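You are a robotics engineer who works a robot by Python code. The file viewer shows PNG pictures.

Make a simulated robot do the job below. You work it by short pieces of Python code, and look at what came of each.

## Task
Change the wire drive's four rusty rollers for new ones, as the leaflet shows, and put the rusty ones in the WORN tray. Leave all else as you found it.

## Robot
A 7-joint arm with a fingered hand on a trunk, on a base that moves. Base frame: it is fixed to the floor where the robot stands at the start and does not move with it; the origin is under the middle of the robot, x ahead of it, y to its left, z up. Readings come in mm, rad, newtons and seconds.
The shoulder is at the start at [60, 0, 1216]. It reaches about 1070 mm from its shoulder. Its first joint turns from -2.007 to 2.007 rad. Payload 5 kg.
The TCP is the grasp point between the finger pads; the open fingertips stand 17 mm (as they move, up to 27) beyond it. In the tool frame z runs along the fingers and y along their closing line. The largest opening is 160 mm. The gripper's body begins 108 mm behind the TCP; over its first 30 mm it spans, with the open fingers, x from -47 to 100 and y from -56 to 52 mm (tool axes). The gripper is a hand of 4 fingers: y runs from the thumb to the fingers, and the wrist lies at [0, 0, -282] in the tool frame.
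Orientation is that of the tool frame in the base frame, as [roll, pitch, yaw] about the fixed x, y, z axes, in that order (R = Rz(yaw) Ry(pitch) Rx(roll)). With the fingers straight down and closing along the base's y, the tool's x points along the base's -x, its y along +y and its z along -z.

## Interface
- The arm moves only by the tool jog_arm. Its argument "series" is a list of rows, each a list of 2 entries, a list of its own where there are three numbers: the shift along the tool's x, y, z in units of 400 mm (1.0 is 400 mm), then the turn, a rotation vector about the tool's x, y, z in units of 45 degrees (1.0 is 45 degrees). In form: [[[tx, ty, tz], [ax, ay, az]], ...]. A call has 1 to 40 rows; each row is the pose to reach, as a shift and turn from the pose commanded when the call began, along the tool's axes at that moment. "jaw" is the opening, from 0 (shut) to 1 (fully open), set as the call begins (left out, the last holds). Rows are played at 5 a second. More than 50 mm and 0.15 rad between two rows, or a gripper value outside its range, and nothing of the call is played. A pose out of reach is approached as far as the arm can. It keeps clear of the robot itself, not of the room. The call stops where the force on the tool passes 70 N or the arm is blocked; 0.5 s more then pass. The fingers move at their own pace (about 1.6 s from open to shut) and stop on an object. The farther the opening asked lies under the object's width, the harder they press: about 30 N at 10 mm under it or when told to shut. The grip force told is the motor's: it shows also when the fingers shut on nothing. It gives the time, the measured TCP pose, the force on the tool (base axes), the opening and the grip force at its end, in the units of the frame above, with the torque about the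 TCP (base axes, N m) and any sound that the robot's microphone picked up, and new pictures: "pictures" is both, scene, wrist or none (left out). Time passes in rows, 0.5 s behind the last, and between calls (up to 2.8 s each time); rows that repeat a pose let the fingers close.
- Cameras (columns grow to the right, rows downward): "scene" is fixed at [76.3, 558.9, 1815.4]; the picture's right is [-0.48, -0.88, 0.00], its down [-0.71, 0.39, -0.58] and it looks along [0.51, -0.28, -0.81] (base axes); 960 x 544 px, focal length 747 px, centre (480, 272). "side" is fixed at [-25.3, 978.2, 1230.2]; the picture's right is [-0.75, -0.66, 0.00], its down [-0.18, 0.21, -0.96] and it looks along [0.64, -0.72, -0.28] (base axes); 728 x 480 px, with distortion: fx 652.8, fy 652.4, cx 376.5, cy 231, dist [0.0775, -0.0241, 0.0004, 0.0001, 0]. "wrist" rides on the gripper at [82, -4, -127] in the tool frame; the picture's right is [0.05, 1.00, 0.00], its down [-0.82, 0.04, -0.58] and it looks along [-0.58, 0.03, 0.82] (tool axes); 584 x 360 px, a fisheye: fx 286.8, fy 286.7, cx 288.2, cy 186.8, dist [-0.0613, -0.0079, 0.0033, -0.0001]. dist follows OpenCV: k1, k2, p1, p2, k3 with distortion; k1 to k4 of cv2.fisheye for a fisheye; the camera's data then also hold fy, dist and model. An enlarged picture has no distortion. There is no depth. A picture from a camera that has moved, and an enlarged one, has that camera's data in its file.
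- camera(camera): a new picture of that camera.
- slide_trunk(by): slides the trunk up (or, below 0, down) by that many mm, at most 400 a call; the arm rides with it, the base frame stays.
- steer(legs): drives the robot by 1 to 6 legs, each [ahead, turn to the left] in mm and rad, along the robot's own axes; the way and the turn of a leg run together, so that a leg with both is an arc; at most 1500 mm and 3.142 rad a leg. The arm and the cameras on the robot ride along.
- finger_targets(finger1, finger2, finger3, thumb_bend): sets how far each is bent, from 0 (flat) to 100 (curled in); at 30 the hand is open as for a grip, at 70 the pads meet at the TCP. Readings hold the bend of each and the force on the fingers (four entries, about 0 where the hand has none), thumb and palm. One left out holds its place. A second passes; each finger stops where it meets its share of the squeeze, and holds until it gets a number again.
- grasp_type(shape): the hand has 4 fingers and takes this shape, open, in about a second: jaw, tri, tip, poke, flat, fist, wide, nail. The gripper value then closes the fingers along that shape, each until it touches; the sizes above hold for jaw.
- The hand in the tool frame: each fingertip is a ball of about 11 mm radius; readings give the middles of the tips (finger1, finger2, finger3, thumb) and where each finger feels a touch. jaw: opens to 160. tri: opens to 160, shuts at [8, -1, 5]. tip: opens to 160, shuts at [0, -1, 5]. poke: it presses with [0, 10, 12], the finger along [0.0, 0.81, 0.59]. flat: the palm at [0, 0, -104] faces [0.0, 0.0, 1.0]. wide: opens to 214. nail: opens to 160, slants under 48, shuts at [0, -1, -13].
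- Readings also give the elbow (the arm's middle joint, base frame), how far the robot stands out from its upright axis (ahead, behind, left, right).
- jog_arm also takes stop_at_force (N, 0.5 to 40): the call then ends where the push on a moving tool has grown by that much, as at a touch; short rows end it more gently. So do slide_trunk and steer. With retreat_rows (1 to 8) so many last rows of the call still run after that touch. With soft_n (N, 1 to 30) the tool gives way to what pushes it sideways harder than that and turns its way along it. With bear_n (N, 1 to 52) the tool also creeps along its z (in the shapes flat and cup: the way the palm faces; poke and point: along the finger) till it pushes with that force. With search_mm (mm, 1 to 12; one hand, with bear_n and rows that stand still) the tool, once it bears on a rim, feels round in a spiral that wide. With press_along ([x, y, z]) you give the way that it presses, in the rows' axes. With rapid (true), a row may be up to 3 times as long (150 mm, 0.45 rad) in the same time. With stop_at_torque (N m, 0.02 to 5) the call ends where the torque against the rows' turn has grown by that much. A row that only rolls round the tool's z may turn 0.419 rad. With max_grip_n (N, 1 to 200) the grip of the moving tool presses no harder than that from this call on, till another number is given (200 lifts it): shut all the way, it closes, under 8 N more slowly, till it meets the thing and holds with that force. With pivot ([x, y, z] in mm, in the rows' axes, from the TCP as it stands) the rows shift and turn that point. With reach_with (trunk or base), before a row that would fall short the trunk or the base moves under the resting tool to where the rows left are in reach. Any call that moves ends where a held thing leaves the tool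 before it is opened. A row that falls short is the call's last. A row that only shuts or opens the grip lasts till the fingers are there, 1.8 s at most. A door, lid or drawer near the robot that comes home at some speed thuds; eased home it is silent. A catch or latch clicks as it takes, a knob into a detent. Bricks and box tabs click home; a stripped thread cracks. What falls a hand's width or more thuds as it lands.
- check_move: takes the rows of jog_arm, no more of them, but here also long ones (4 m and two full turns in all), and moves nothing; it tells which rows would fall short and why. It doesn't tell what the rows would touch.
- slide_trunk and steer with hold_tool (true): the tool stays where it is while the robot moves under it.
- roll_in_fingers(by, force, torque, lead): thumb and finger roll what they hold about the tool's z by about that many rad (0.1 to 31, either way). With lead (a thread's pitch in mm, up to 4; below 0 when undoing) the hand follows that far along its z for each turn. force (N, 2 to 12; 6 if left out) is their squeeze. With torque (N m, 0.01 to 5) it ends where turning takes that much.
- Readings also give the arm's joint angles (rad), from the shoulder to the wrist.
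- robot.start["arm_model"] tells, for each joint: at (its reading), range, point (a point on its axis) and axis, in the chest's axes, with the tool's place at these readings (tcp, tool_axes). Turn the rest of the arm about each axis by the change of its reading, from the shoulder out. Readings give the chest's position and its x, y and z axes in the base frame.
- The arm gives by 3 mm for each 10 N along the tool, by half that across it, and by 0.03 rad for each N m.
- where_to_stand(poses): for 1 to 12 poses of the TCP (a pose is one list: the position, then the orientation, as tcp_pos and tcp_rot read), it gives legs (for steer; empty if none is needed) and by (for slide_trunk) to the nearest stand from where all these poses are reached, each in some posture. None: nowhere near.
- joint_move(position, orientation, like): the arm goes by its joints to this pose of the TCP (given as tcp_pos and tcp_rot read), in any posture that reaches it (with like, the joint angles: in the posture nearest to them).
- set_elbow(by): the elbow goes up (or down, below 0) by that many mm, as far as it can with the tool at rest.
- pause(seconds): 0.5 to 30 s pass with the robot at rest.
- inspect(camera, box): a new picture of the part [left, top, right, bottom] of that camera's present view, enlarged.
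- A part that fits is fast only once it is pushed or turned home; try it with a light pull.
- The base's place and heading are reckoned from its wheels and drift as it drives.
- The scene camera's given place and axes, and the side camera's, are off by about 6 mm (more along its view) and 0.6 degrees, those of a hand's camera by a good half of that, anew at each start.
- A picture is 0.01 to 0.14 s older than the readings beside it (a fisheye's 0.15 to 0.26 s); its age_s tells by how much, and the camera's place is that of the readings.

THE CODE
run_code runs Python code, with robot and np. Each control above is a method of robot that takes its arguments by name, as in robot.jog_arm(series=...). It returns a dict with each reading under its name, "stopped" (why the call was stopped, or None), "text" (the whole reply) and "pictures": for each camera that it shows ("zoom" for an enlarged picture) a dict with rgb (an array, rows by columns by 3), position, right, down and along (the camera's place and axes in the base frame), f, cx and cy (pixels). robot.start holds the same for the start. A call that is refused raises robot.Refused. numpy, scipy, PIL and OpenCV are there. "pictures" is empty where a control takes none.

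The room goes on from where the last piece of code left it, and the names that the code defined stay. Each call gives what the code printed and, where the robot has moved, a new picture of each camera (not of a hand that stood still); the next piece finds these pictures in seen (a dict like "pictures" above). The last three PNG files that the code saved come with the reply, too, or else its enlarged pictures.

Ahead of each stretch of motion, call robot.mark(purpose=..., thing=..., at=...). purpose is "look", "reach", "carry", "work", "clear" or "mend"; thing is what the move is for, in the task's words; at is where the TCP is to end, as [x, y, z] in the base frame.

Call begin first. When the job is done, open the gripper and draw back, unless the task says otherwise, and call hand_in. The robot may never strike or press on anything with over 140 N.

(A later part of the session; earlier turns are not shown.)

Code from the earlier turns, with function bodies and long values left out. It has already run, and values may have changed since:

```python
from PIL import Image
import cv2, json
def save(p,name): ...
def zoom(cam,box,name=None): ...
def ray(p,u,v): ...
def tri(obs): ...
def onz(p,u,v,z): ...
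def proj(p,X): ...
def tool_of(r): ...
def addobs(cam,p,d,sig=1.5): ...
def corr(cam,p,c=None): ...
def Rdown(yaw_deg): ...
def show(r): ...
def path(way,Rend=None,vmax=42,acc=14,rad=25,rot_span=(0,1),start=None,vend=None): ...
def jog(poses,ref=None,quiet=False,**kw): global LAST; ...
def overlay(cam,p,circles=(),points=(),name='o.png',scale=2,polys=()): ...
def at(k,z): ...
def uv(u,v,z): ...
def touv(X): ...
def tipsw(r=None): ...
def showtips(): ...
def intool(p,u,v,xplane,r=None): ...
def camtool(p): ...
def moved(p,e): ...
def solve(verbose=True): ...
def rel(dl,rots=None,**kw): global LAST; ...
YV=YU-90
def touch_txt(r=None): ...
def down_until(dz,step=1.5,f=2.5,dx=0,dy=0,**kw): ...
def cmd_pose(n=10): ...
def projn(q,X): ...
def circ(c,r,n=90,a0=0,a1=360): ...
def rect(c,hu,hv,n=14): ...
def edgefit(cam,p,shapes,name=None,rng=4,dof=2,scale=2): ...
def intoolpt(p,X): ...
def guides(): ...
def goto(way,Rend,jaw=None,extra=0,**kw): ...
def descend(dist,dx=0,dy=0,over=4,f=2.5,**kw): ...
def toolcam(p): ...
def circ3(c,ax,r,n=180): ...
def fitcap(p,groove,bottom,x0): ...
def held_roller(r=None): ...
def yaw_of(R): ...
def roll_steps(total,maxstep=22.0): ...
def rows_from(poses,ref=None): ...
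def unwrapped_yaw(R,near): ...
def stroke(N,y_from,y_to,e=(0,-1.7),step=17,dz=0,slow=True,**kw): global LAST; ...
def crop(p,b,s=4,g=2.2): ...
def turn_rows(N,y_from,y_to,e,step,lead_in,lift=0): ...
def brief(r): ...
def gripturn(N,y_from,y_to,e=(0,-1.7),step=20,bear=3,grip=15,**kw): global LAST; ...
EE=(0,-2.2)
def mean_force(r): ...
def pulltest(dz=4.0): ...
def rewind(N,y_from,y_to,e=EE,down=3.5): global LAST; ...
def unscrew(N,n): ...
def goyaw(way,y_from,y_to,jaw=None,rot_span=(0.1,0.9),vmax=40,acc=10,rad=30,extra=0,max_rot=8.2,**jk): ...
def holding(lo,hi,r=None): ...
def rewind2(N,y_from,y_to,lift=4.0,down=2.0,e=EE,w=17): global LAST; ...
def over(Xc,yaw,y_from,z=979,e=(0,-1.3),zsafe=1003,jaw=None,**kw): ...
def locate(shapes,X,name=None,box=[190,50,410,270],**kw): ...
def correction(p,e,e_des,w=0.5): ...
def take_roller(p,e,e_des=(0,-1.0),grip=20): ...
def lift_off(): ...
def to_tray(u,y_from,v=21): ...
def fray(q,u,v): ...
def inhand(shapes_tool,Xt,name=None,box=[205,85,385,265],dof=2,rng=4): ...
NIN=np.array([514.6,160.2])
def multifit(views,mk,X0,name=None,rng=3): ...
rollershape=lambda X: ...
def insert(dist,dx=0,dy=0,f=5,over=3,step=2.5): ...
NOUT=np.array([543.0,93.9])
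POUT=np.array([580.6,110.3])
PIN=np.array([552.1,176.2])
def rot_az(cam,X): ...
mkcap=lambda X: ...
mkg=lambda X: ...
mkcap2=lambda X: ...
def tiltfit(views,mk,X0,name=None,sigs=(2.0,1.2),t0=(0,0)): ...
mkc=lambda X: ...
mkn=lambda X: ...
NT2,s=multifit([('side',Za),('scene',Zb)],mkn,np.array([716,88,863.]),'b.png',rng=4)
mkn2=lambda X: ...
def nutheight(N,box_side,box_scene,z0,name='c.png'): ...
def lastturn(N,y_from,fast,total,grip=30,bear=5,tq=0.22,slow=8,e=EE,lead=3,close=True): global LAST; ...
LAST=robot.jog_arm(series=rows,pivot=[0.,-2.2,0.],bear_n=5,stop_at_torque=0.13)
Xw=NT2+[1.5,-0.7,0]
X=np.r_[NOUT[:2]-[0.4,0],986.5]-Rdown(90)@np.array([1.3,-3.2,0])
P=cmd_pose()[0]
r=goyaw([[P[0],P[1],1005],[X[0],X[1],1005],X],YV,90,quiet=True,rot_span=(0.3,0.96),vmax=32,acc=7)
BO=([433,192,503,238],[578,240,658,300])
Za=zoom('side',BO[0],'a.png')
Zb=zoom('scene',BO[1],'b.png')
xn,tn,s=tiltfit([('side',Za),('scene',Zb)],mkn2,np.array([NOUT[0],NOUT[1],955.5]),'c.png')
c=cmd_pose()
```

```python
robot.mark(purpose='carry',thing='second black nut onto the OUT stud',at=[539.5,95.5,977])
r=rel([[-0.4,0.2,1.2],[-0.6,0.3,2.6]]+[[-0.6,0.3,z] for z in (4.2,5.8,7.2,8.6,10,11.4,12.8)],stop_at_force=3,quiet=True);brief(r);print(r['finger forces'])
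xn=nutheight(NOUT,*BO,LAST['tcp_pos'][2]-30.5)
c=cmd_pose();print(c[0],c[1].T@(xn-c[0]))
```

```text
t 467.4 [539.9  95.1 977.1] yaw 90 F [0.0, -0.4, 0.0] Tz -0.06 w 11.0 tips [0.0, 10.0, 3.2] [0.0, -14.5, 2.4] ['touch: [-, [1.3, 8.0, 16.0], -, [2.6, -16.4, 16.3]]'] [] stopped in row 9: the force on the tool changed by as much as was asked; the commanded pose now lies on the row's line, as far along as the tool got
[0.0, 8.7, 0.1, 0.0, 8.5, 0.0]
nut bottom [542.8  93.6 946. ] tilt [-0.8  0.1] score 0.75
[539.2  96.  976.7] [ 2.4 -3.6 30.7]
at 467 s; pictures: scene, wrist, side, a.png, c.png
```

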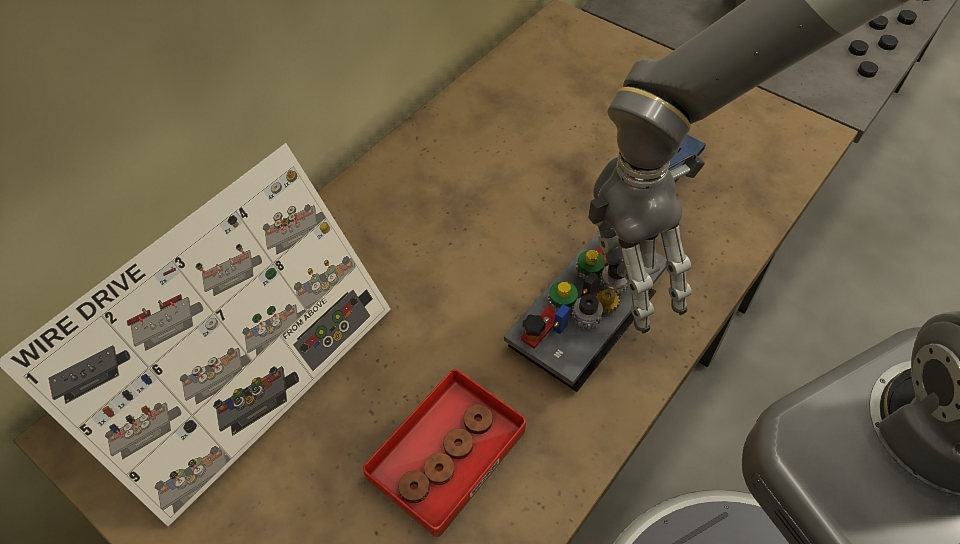

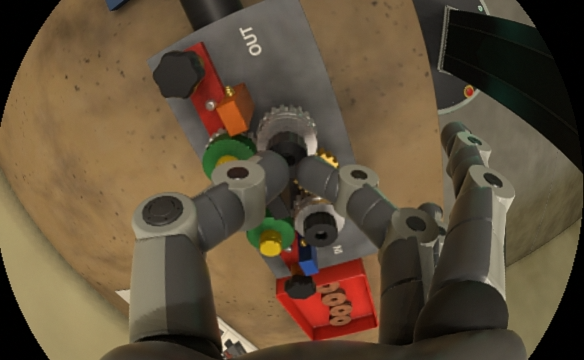

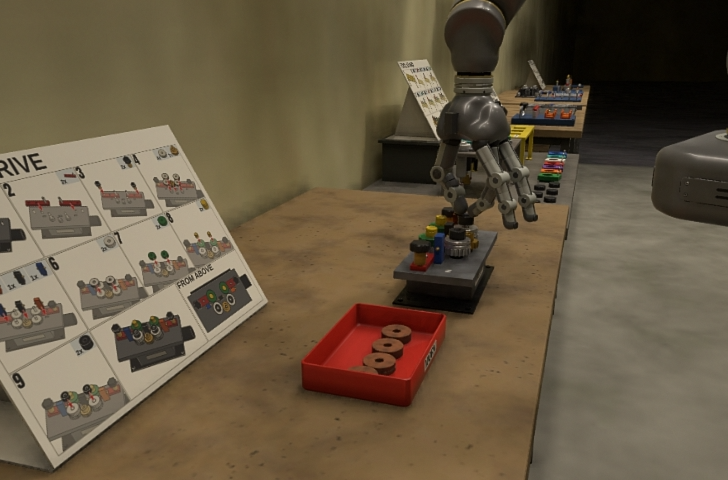

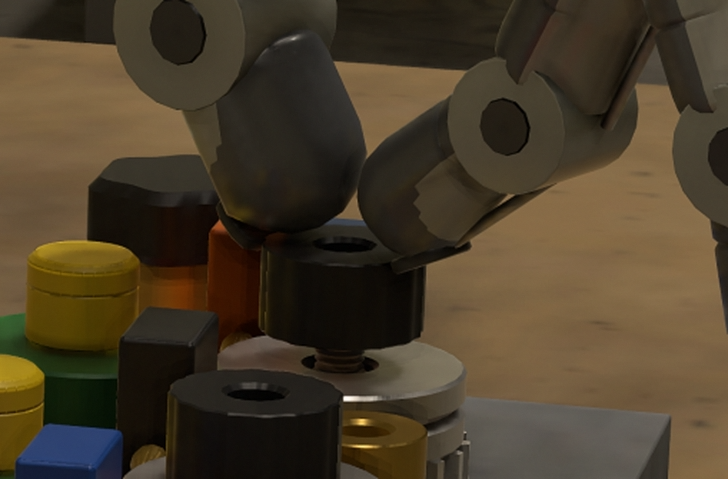

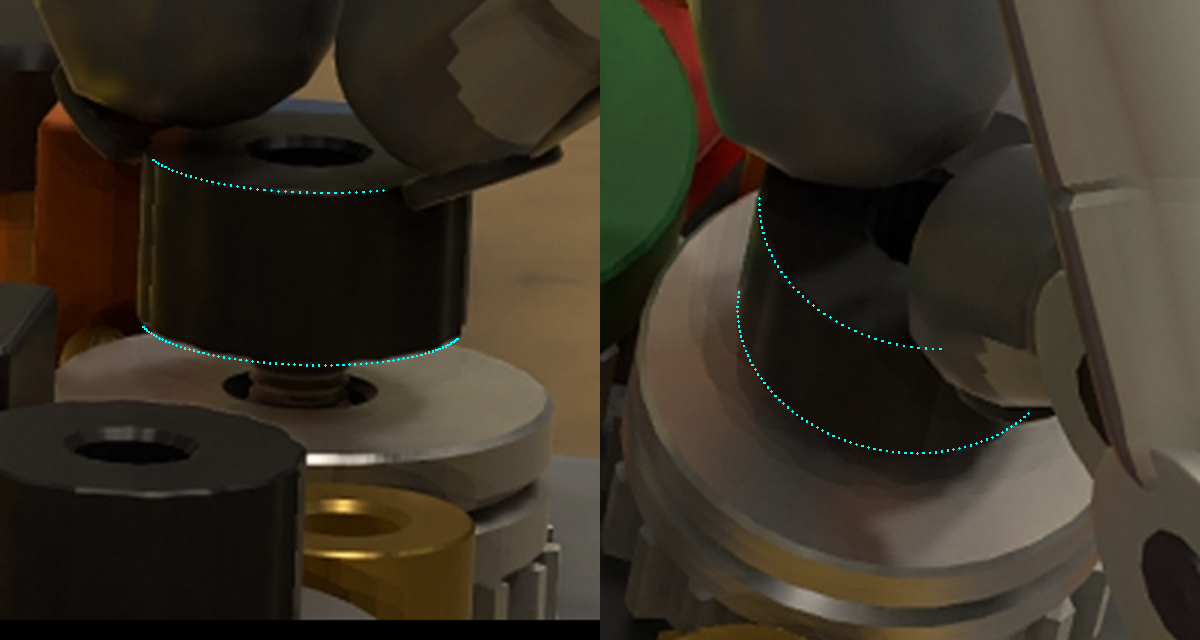

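```python
N2=np.array([542.8,93.8,955.])
robot.mark(purpose='work',thing='second black nut: screw on',at=[540,95.5,973])
rows,pv=turn_rows(N2,90,-270,(1.8,-3.5),20,0)
txt=robot.check_move(series=rows)['text'];assert 'every row is in reach' in txt,txt
LAST=robot.jog_arm(series=rows,pivot=pv,bear_n=3,stop_at_torque=0.2);brief(LAST);print(LAST['finger forces'],[l for l in LAST['text'].split('\n') if 'joints allow' in l])
xn=nutheight(NOUT,*BO,944.9)
if LAST['stopped'] is None and xn[2]<945.4:
    for k in range(2):
        rewind2(N2,-270,108,down=3.8)
        r=gripturn(N2,108,-270,e=EE,stop_at_torque=0.2);print(r['finger forces'])
        xn=nutheight(NOUT,*BO,943.6-1.3*k)
        if r['stopped'] or not holding(22,30): break
```

```text
t 473.1 [539.4  95.6 976.4] yaw 90 F [-0.9, -0.1, 4.4] Tz 0.05 w 11.1 tips [0.0, 10.0, 3.2] [0.0, -14.5, 2.4] ['touch: [-, [-0.3, 8.0, 15.5], -, [1.8, -17.3, 17.3]]'] [] None
[0.1, 9.3, 0.0, 0.0, 8.9, 0.1] ["joints allow a turn about the tool's z of: [1.571, -6.283]"]
nut bottom [542.6  93.6 944.9] tilt [-1.3  0.4] score 0.76
  t 478.1 [541.   94.2 974.7] yaw 108 F [0.1, 0.8, 0.2] Tz 0.0 w 16.6 tips [-0.3, 18.4, 6.1] [0.1, -21.8, 5.3] ['touch: [-, -, -, [0.5, -15.4, 15.3]]'] [] None
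  t 485.1 [541.5  93.8 976.3] yaw 90 F [-1.3, 0.7, 2.9] Tz 0.06 w 1.1 tips [-0.2, 12.0, 7.0] [-0.3, -13.3, 4.8] ['touch: [-, [-0.6, 10.4, 17.4], -, [1.4, -15.7, 18.7]]'] [] None
[0.0, 16.2, 0.1, 0.0, 14.5, 0.1]
nut bottom [542.5  93.8 943.6] tilt [0.2 0.4] score 0.76
  t 490.1 [540.   92.8 975.7] yaw 108 F [0.4, -0.7, -0.4] Tz 0.01 w 17.7 tips [0.5, 19.4, 5.6] [-0.2, -21.1, 4.4] [] [] None
  t 497.9 [540.3  94.9 974.4] yaw 90 F [1.2, 0.1, 3.5] Tz 0.0 w 1.4 tips [0.5, 11.9, 6.7] [0.3, -14.3, 3.8] ['touch: [-, [2.0, 10.2, 17.8], -, [-1.9, -16.1, 18.4]]'] [] None
[0.1, 14.0, 0.1, 0.1, 14.0, 0.0]
nut bottom [542.6  93.8 942.3] tilt [0.1 0.6] score 0.80
at 498 s; pictures: scene, wrist, side, a.png, c.png
```

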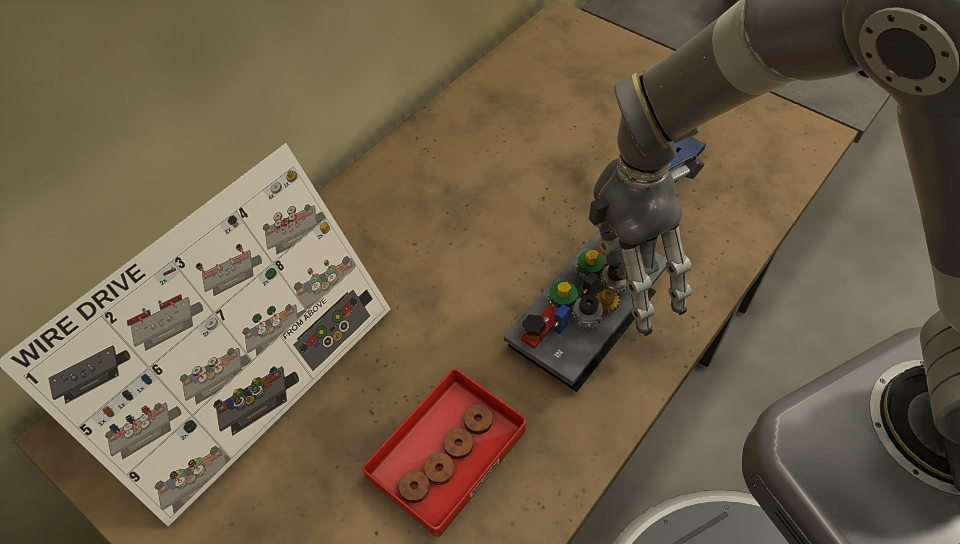

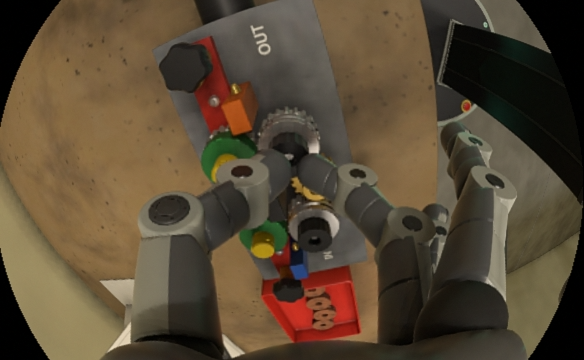

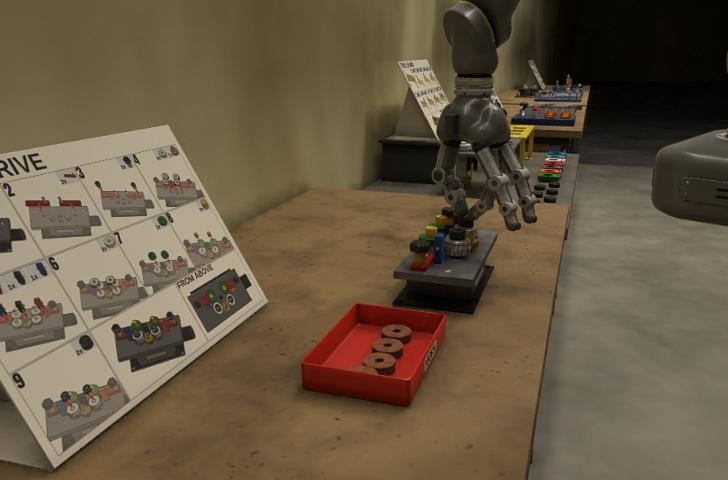

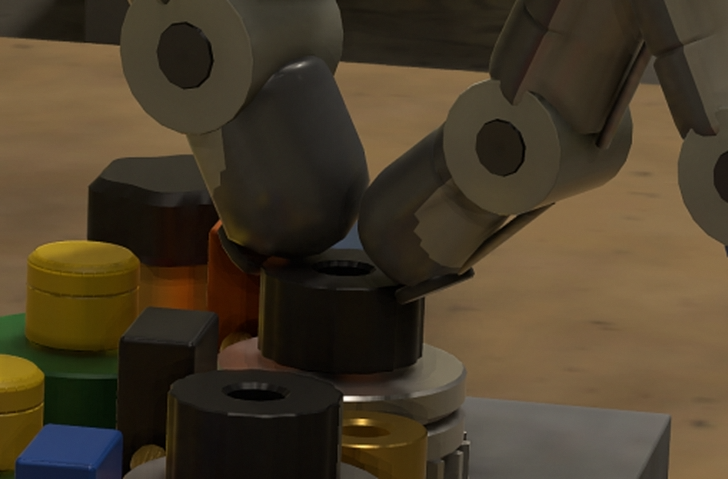

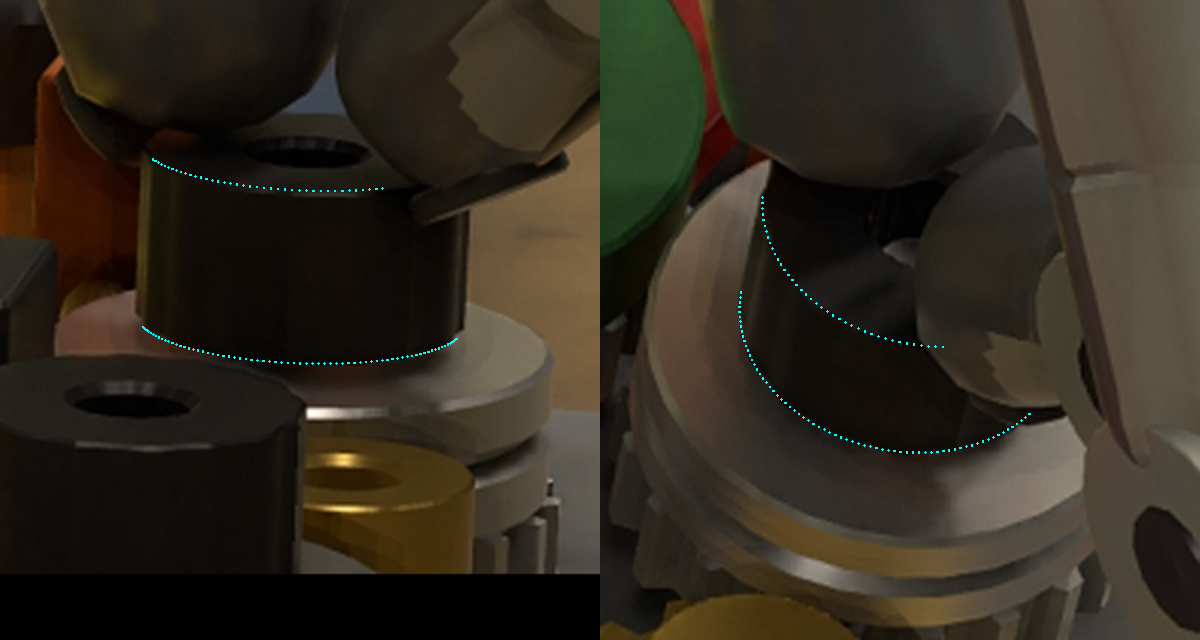

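```python
robot.mark(purpose='work',thing='second black nut: tighten',at=[542,93,972])
rewind2(N2,-270,108,down=5.5)
r=lastturn(N2,108,290,385,tq=0.25)
xn=nutheight(NOUT,*BO,941.2)
```

```text
t 502.9 [540.7  92.9 972.1] yaw 108 F [0.6, 0.5, 0.9] Tz 0.03 w 18.1 tips [0.1, 18.7, 5.7] [0.3, -20.8, 4.0] [] [] None
32 every row is in reach
fingertips at the last pose, as now bent (base frame): [[415.0, 79.0, 986.0], [522.0, 96.0, 966.0]
  t 510.1 [541.3  92.3 974.1] yaw 139 F [-1.6, 0.2, 0.3] Tz -0.14 w 0.1 tips [0.6, 11.4, 7.4] [-0.4, -12.7, 3.6] ['touch: [-, [-0.2, 9.9, 19.2], -, [1.0, -16.3, 19.1]]'] [] stopped in row 26: the torque grew by the amount asked; the commanded pose is now the measured one
[0.0, 30.8, 0.0, 0.0, 28.5, 0.0] [0.0, 0.02, -0.14]
nut bottom [542.4  93.9 941.6] tilt [-1.  0.] score 0.82
at 510 s; pictures: scene, wrist, side, a.png, c.png
```

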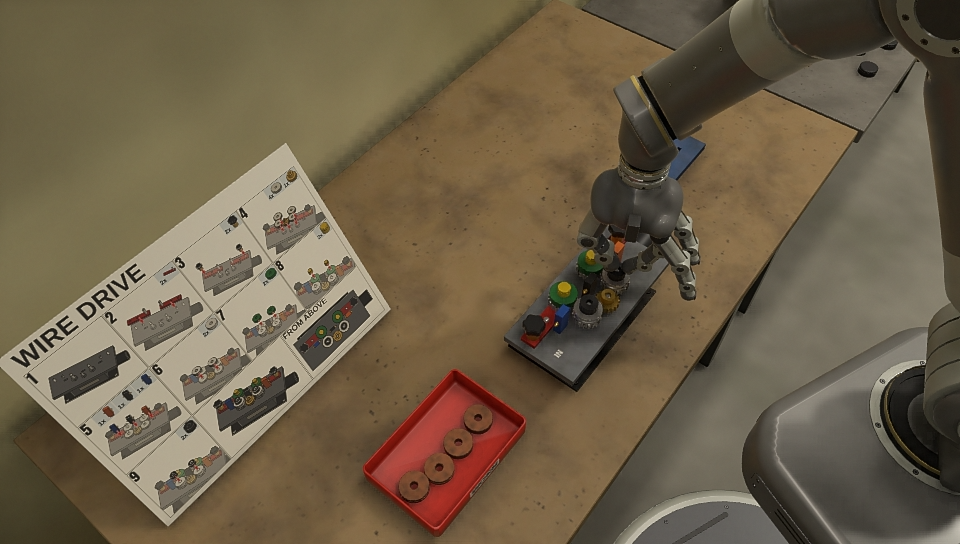

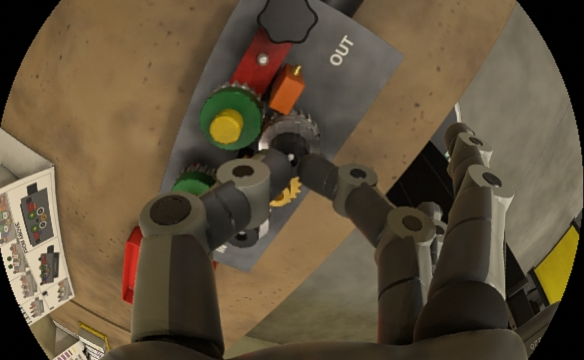

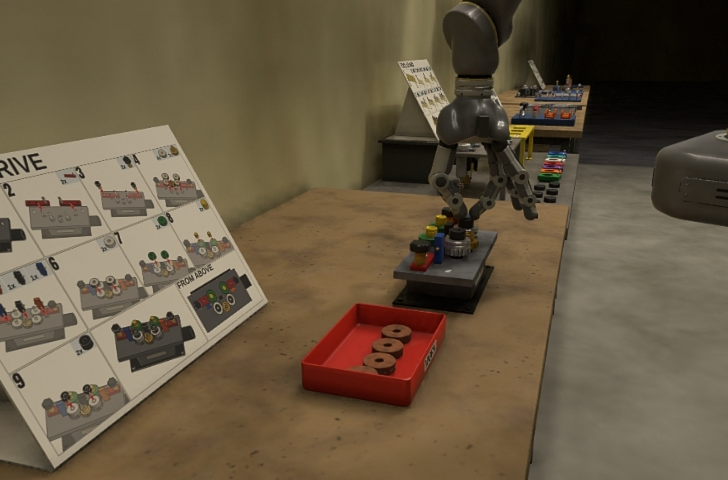

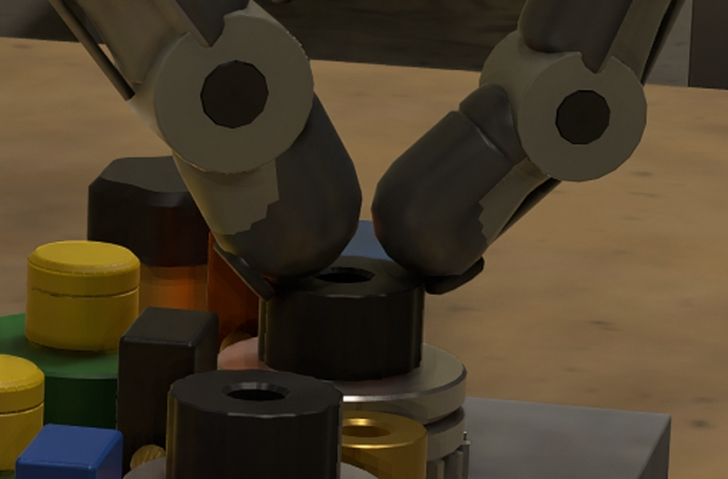

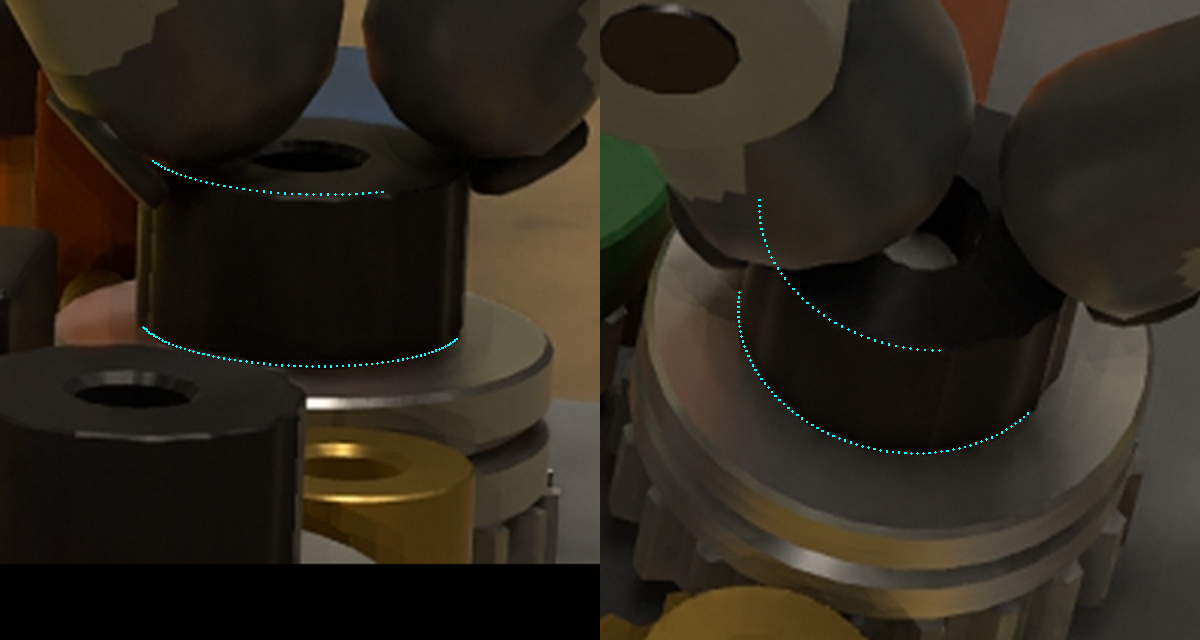

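```python
robot.mark(purpose='clear',thing='second black nut and the wire drive',at=[480,-20,1110])
r=rel([[0,0,-1],[0,0,-2.5],[0,0,-6],[0,0,-14],[0,0,-25],[0,0,-36]],jaw=17/160,quiet=True);brief(r)
P=cmd_pose()[0]
r=goyaw([[P[0],P[1],1070],[480,-20,1110]],-221,-221,jaw=1.0,quiet=True);brief(r)
Za=zoom('side',[395,195,505,268],'a.png');Zb=zoom('scene',[500,215,690,345],'b.png');Zc=zoom('scene',[340,360,560,540],'c.png')
```

```text
t 511.8 [ 542.6   93.1 1008.9] yaw 140 F [0.2, -0.1, 0.2] Tz 0.01 w 17.9 tips [0.1, 19.3, 5.2] [-0.3, -22.0, 4.0] [] [] None
rows 9
  t 513.9 [ 478.4  -20.5 1110.4] yaw 139 F [0.3, -1.0, 0.8] Tz 0.01 w 159.4 tips [0.6, 91.1, 5.9] [-0.4, -93.0, 3.9] [] [] None
at 514 s; pictures: scene, wrist, side, a.png, b.png, c.png
```

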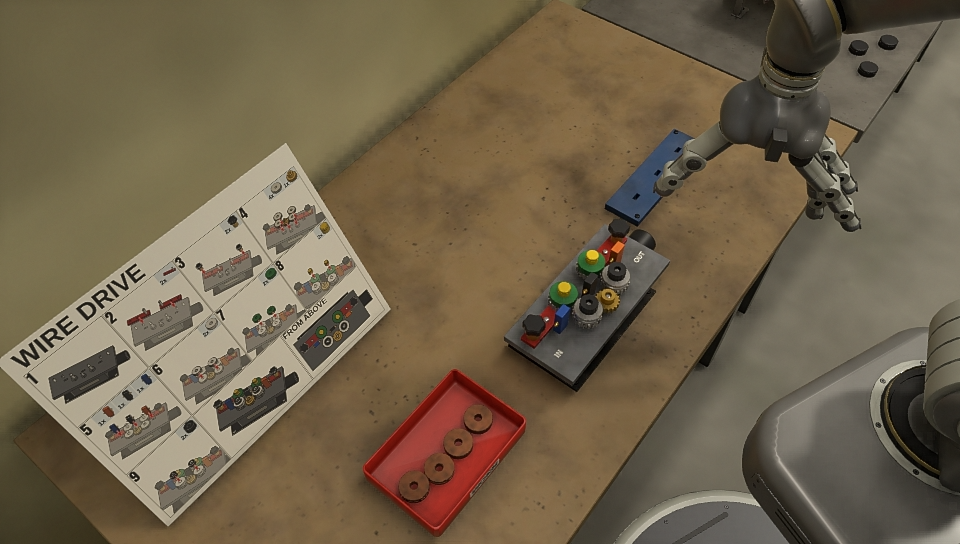

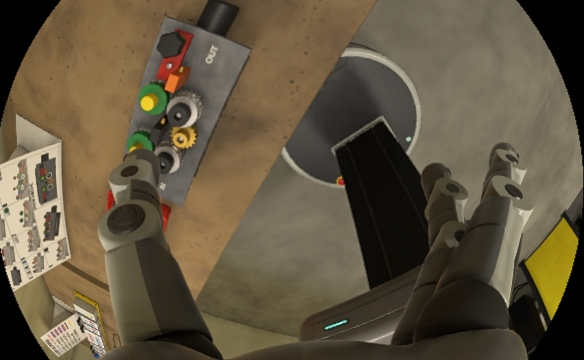

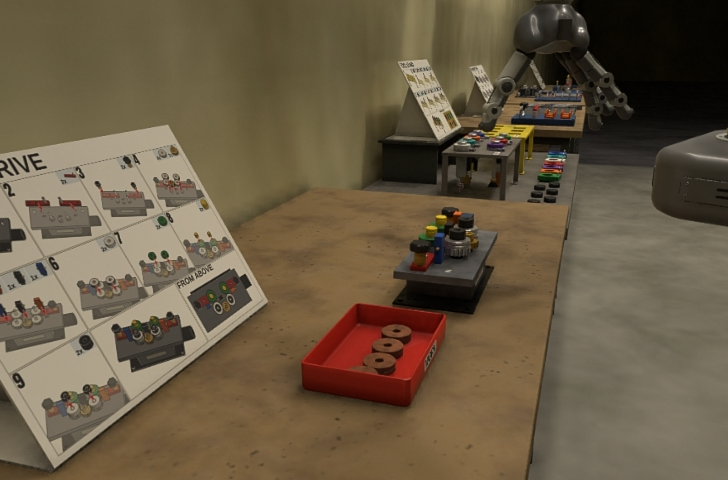

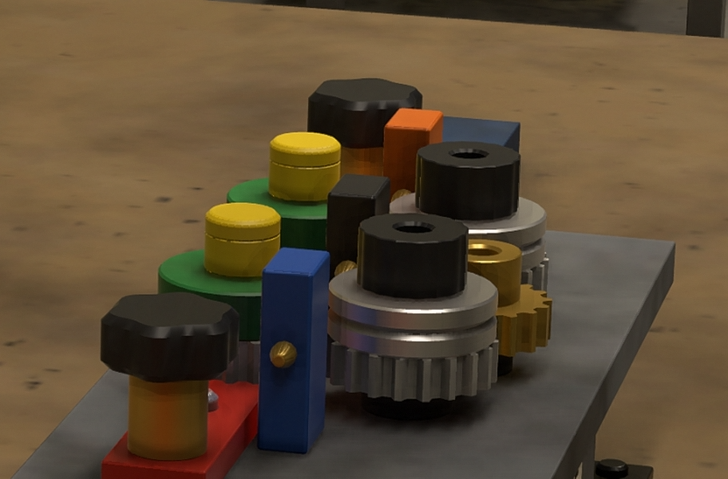

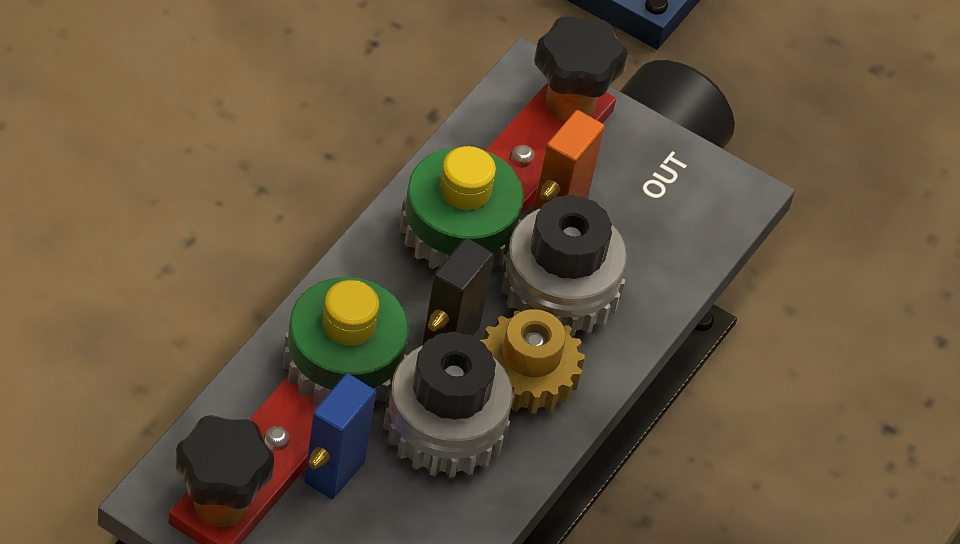

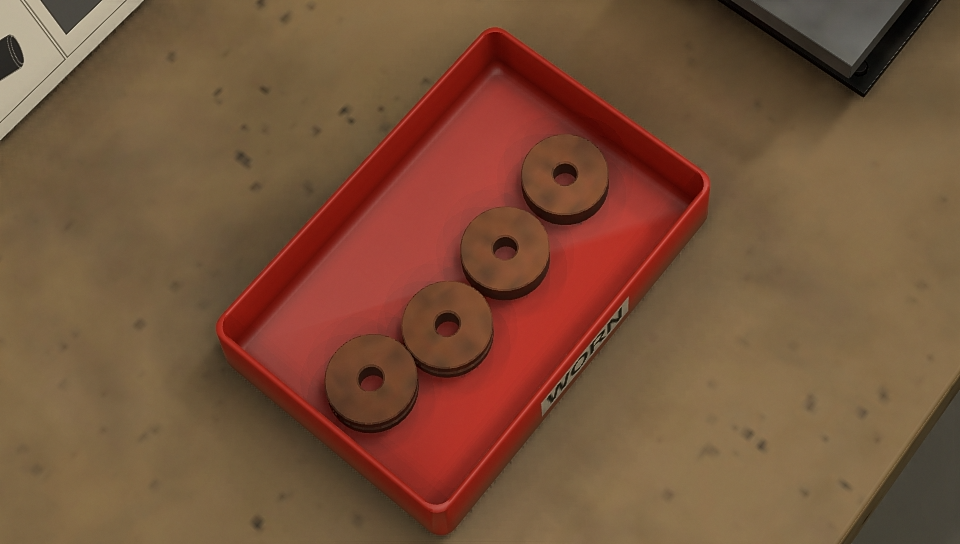

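```python
S0=robot.start['pictures'];print(S0.keys())
now=robot.camera(camera='scene')['pictures']['scene']
a=np.asarray(S0['scene']['rgb']);b=np.asarray(now['rgb'])
df=np.clip(np.abs(cv2.GaussianBlur(a,(0,0),1).astype(int)-cv2.GaussianBlur(b,(0,0),1).astype(int))*4,0,255).astype(np.uint8)
Image.fromarray(np.vstack([a,df])).save('a.png')
up=lambda im:cv2.resize(im[205:400,490:690],None,fx=3.5,fy=3.5,interpolation=cv2.INTER_CUBIC)
Image.fromarray(np.hstack([up(a),up(b)])).save('b.png')
Zl=zoom('side',[0,195,275,470],'c.png')
Zs=zoom('side',[410,198,490,251]);Zc=zoom('scene',[535,235,645,330])
for nm,C,z0,mk in (('capIN',PIN,941.3,mkc),('capOUT',POUT,941.3,mkc),('nutIN',NIN,941.2,mkn2),('nutOUT',NOUT,941.2,mkn2)):
    print(nm,*tiltfit([('side',Zs),('scene',Zc)],mk,np.array([C[0],C[1],z0])))
```

```text
dict_keys(['scene', 'wrist', 'side'])
capIN [552.4 176.3 941.5] [-0.1 -0.7] 0.8876681438600363
capOUT [581.3 110.5 941.4] [-0.3 -0.3] 0.9117138935303233
nutIN [514.3 160.  940.9] [ 0.1 -0.9] 0.9423644327660154
nutOUT [543.1  93.5 941.3] [-1.2 -1.7] 0.9588965426351592
at 514 s; pictures: a.png, b.png, c.png
```

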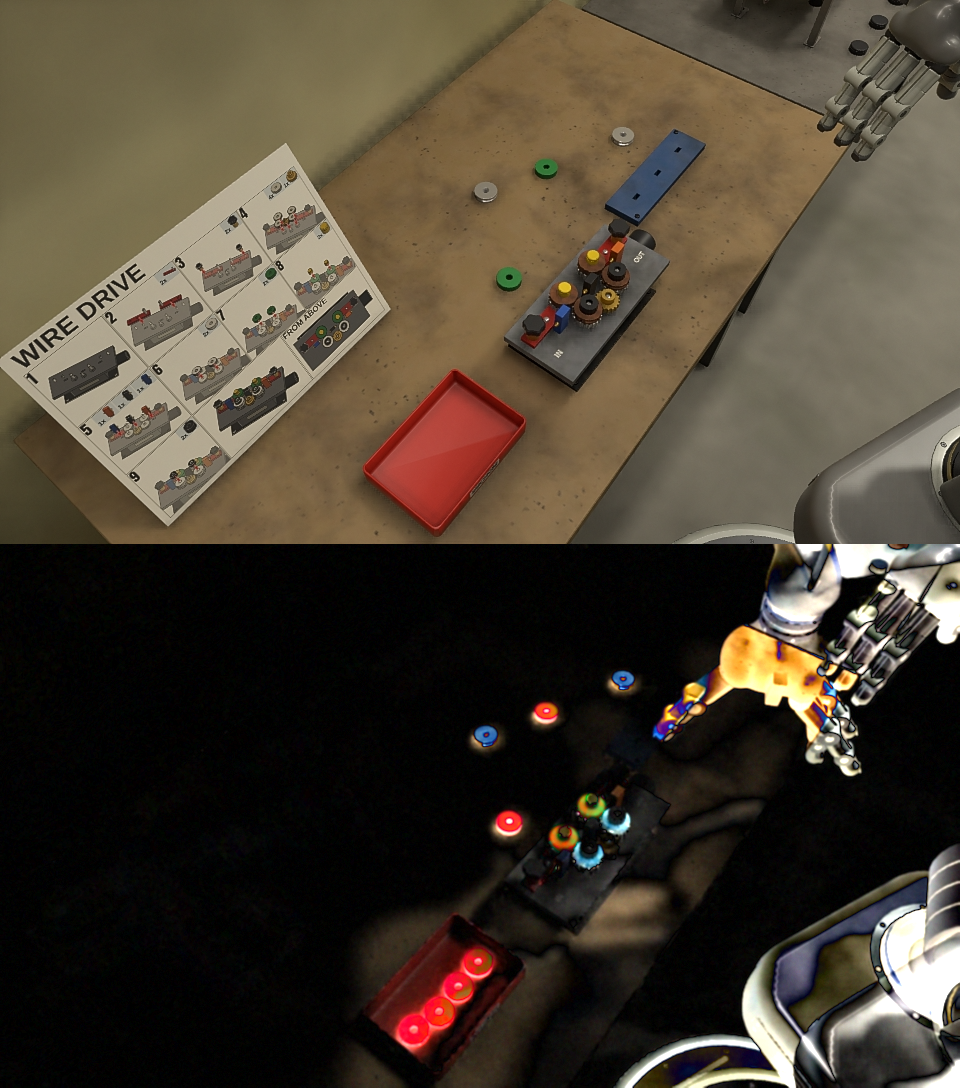

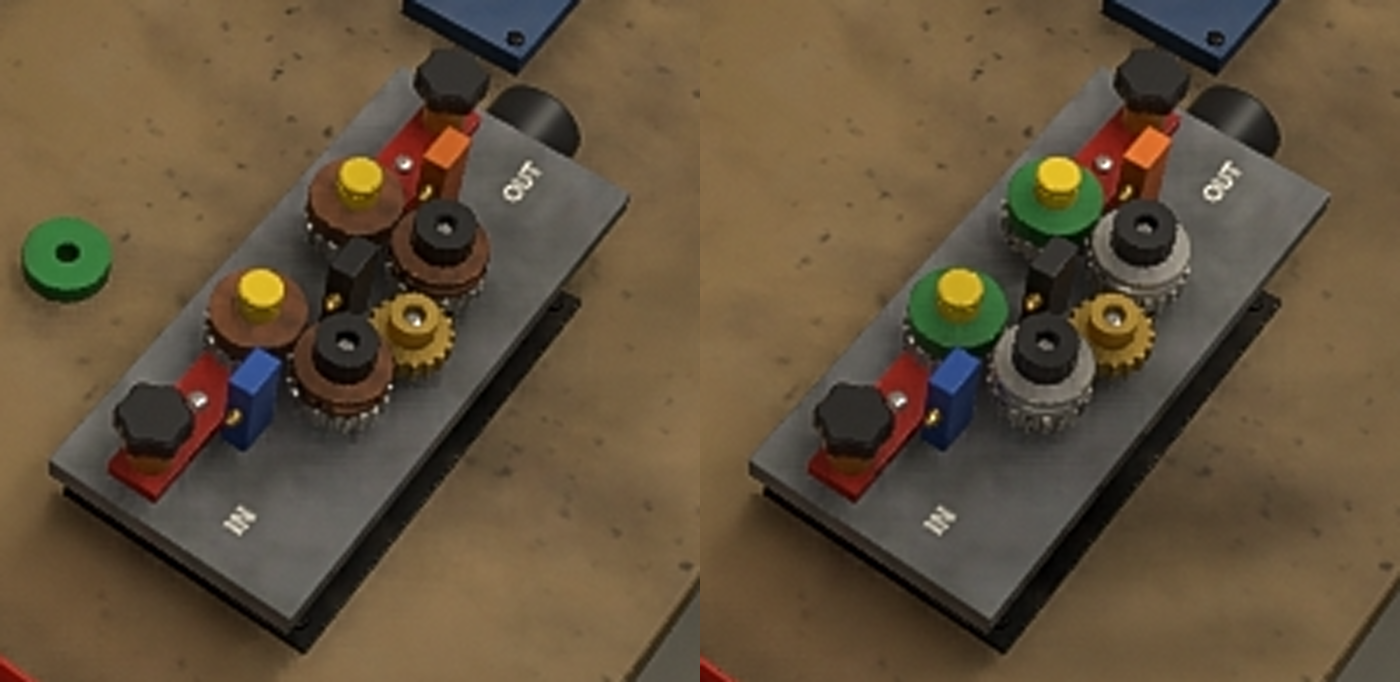

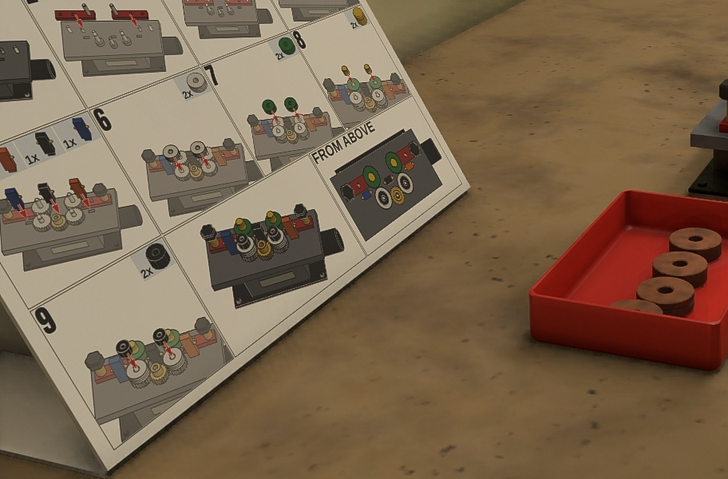

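Request:
hand_in()

```text
Handed in.
```

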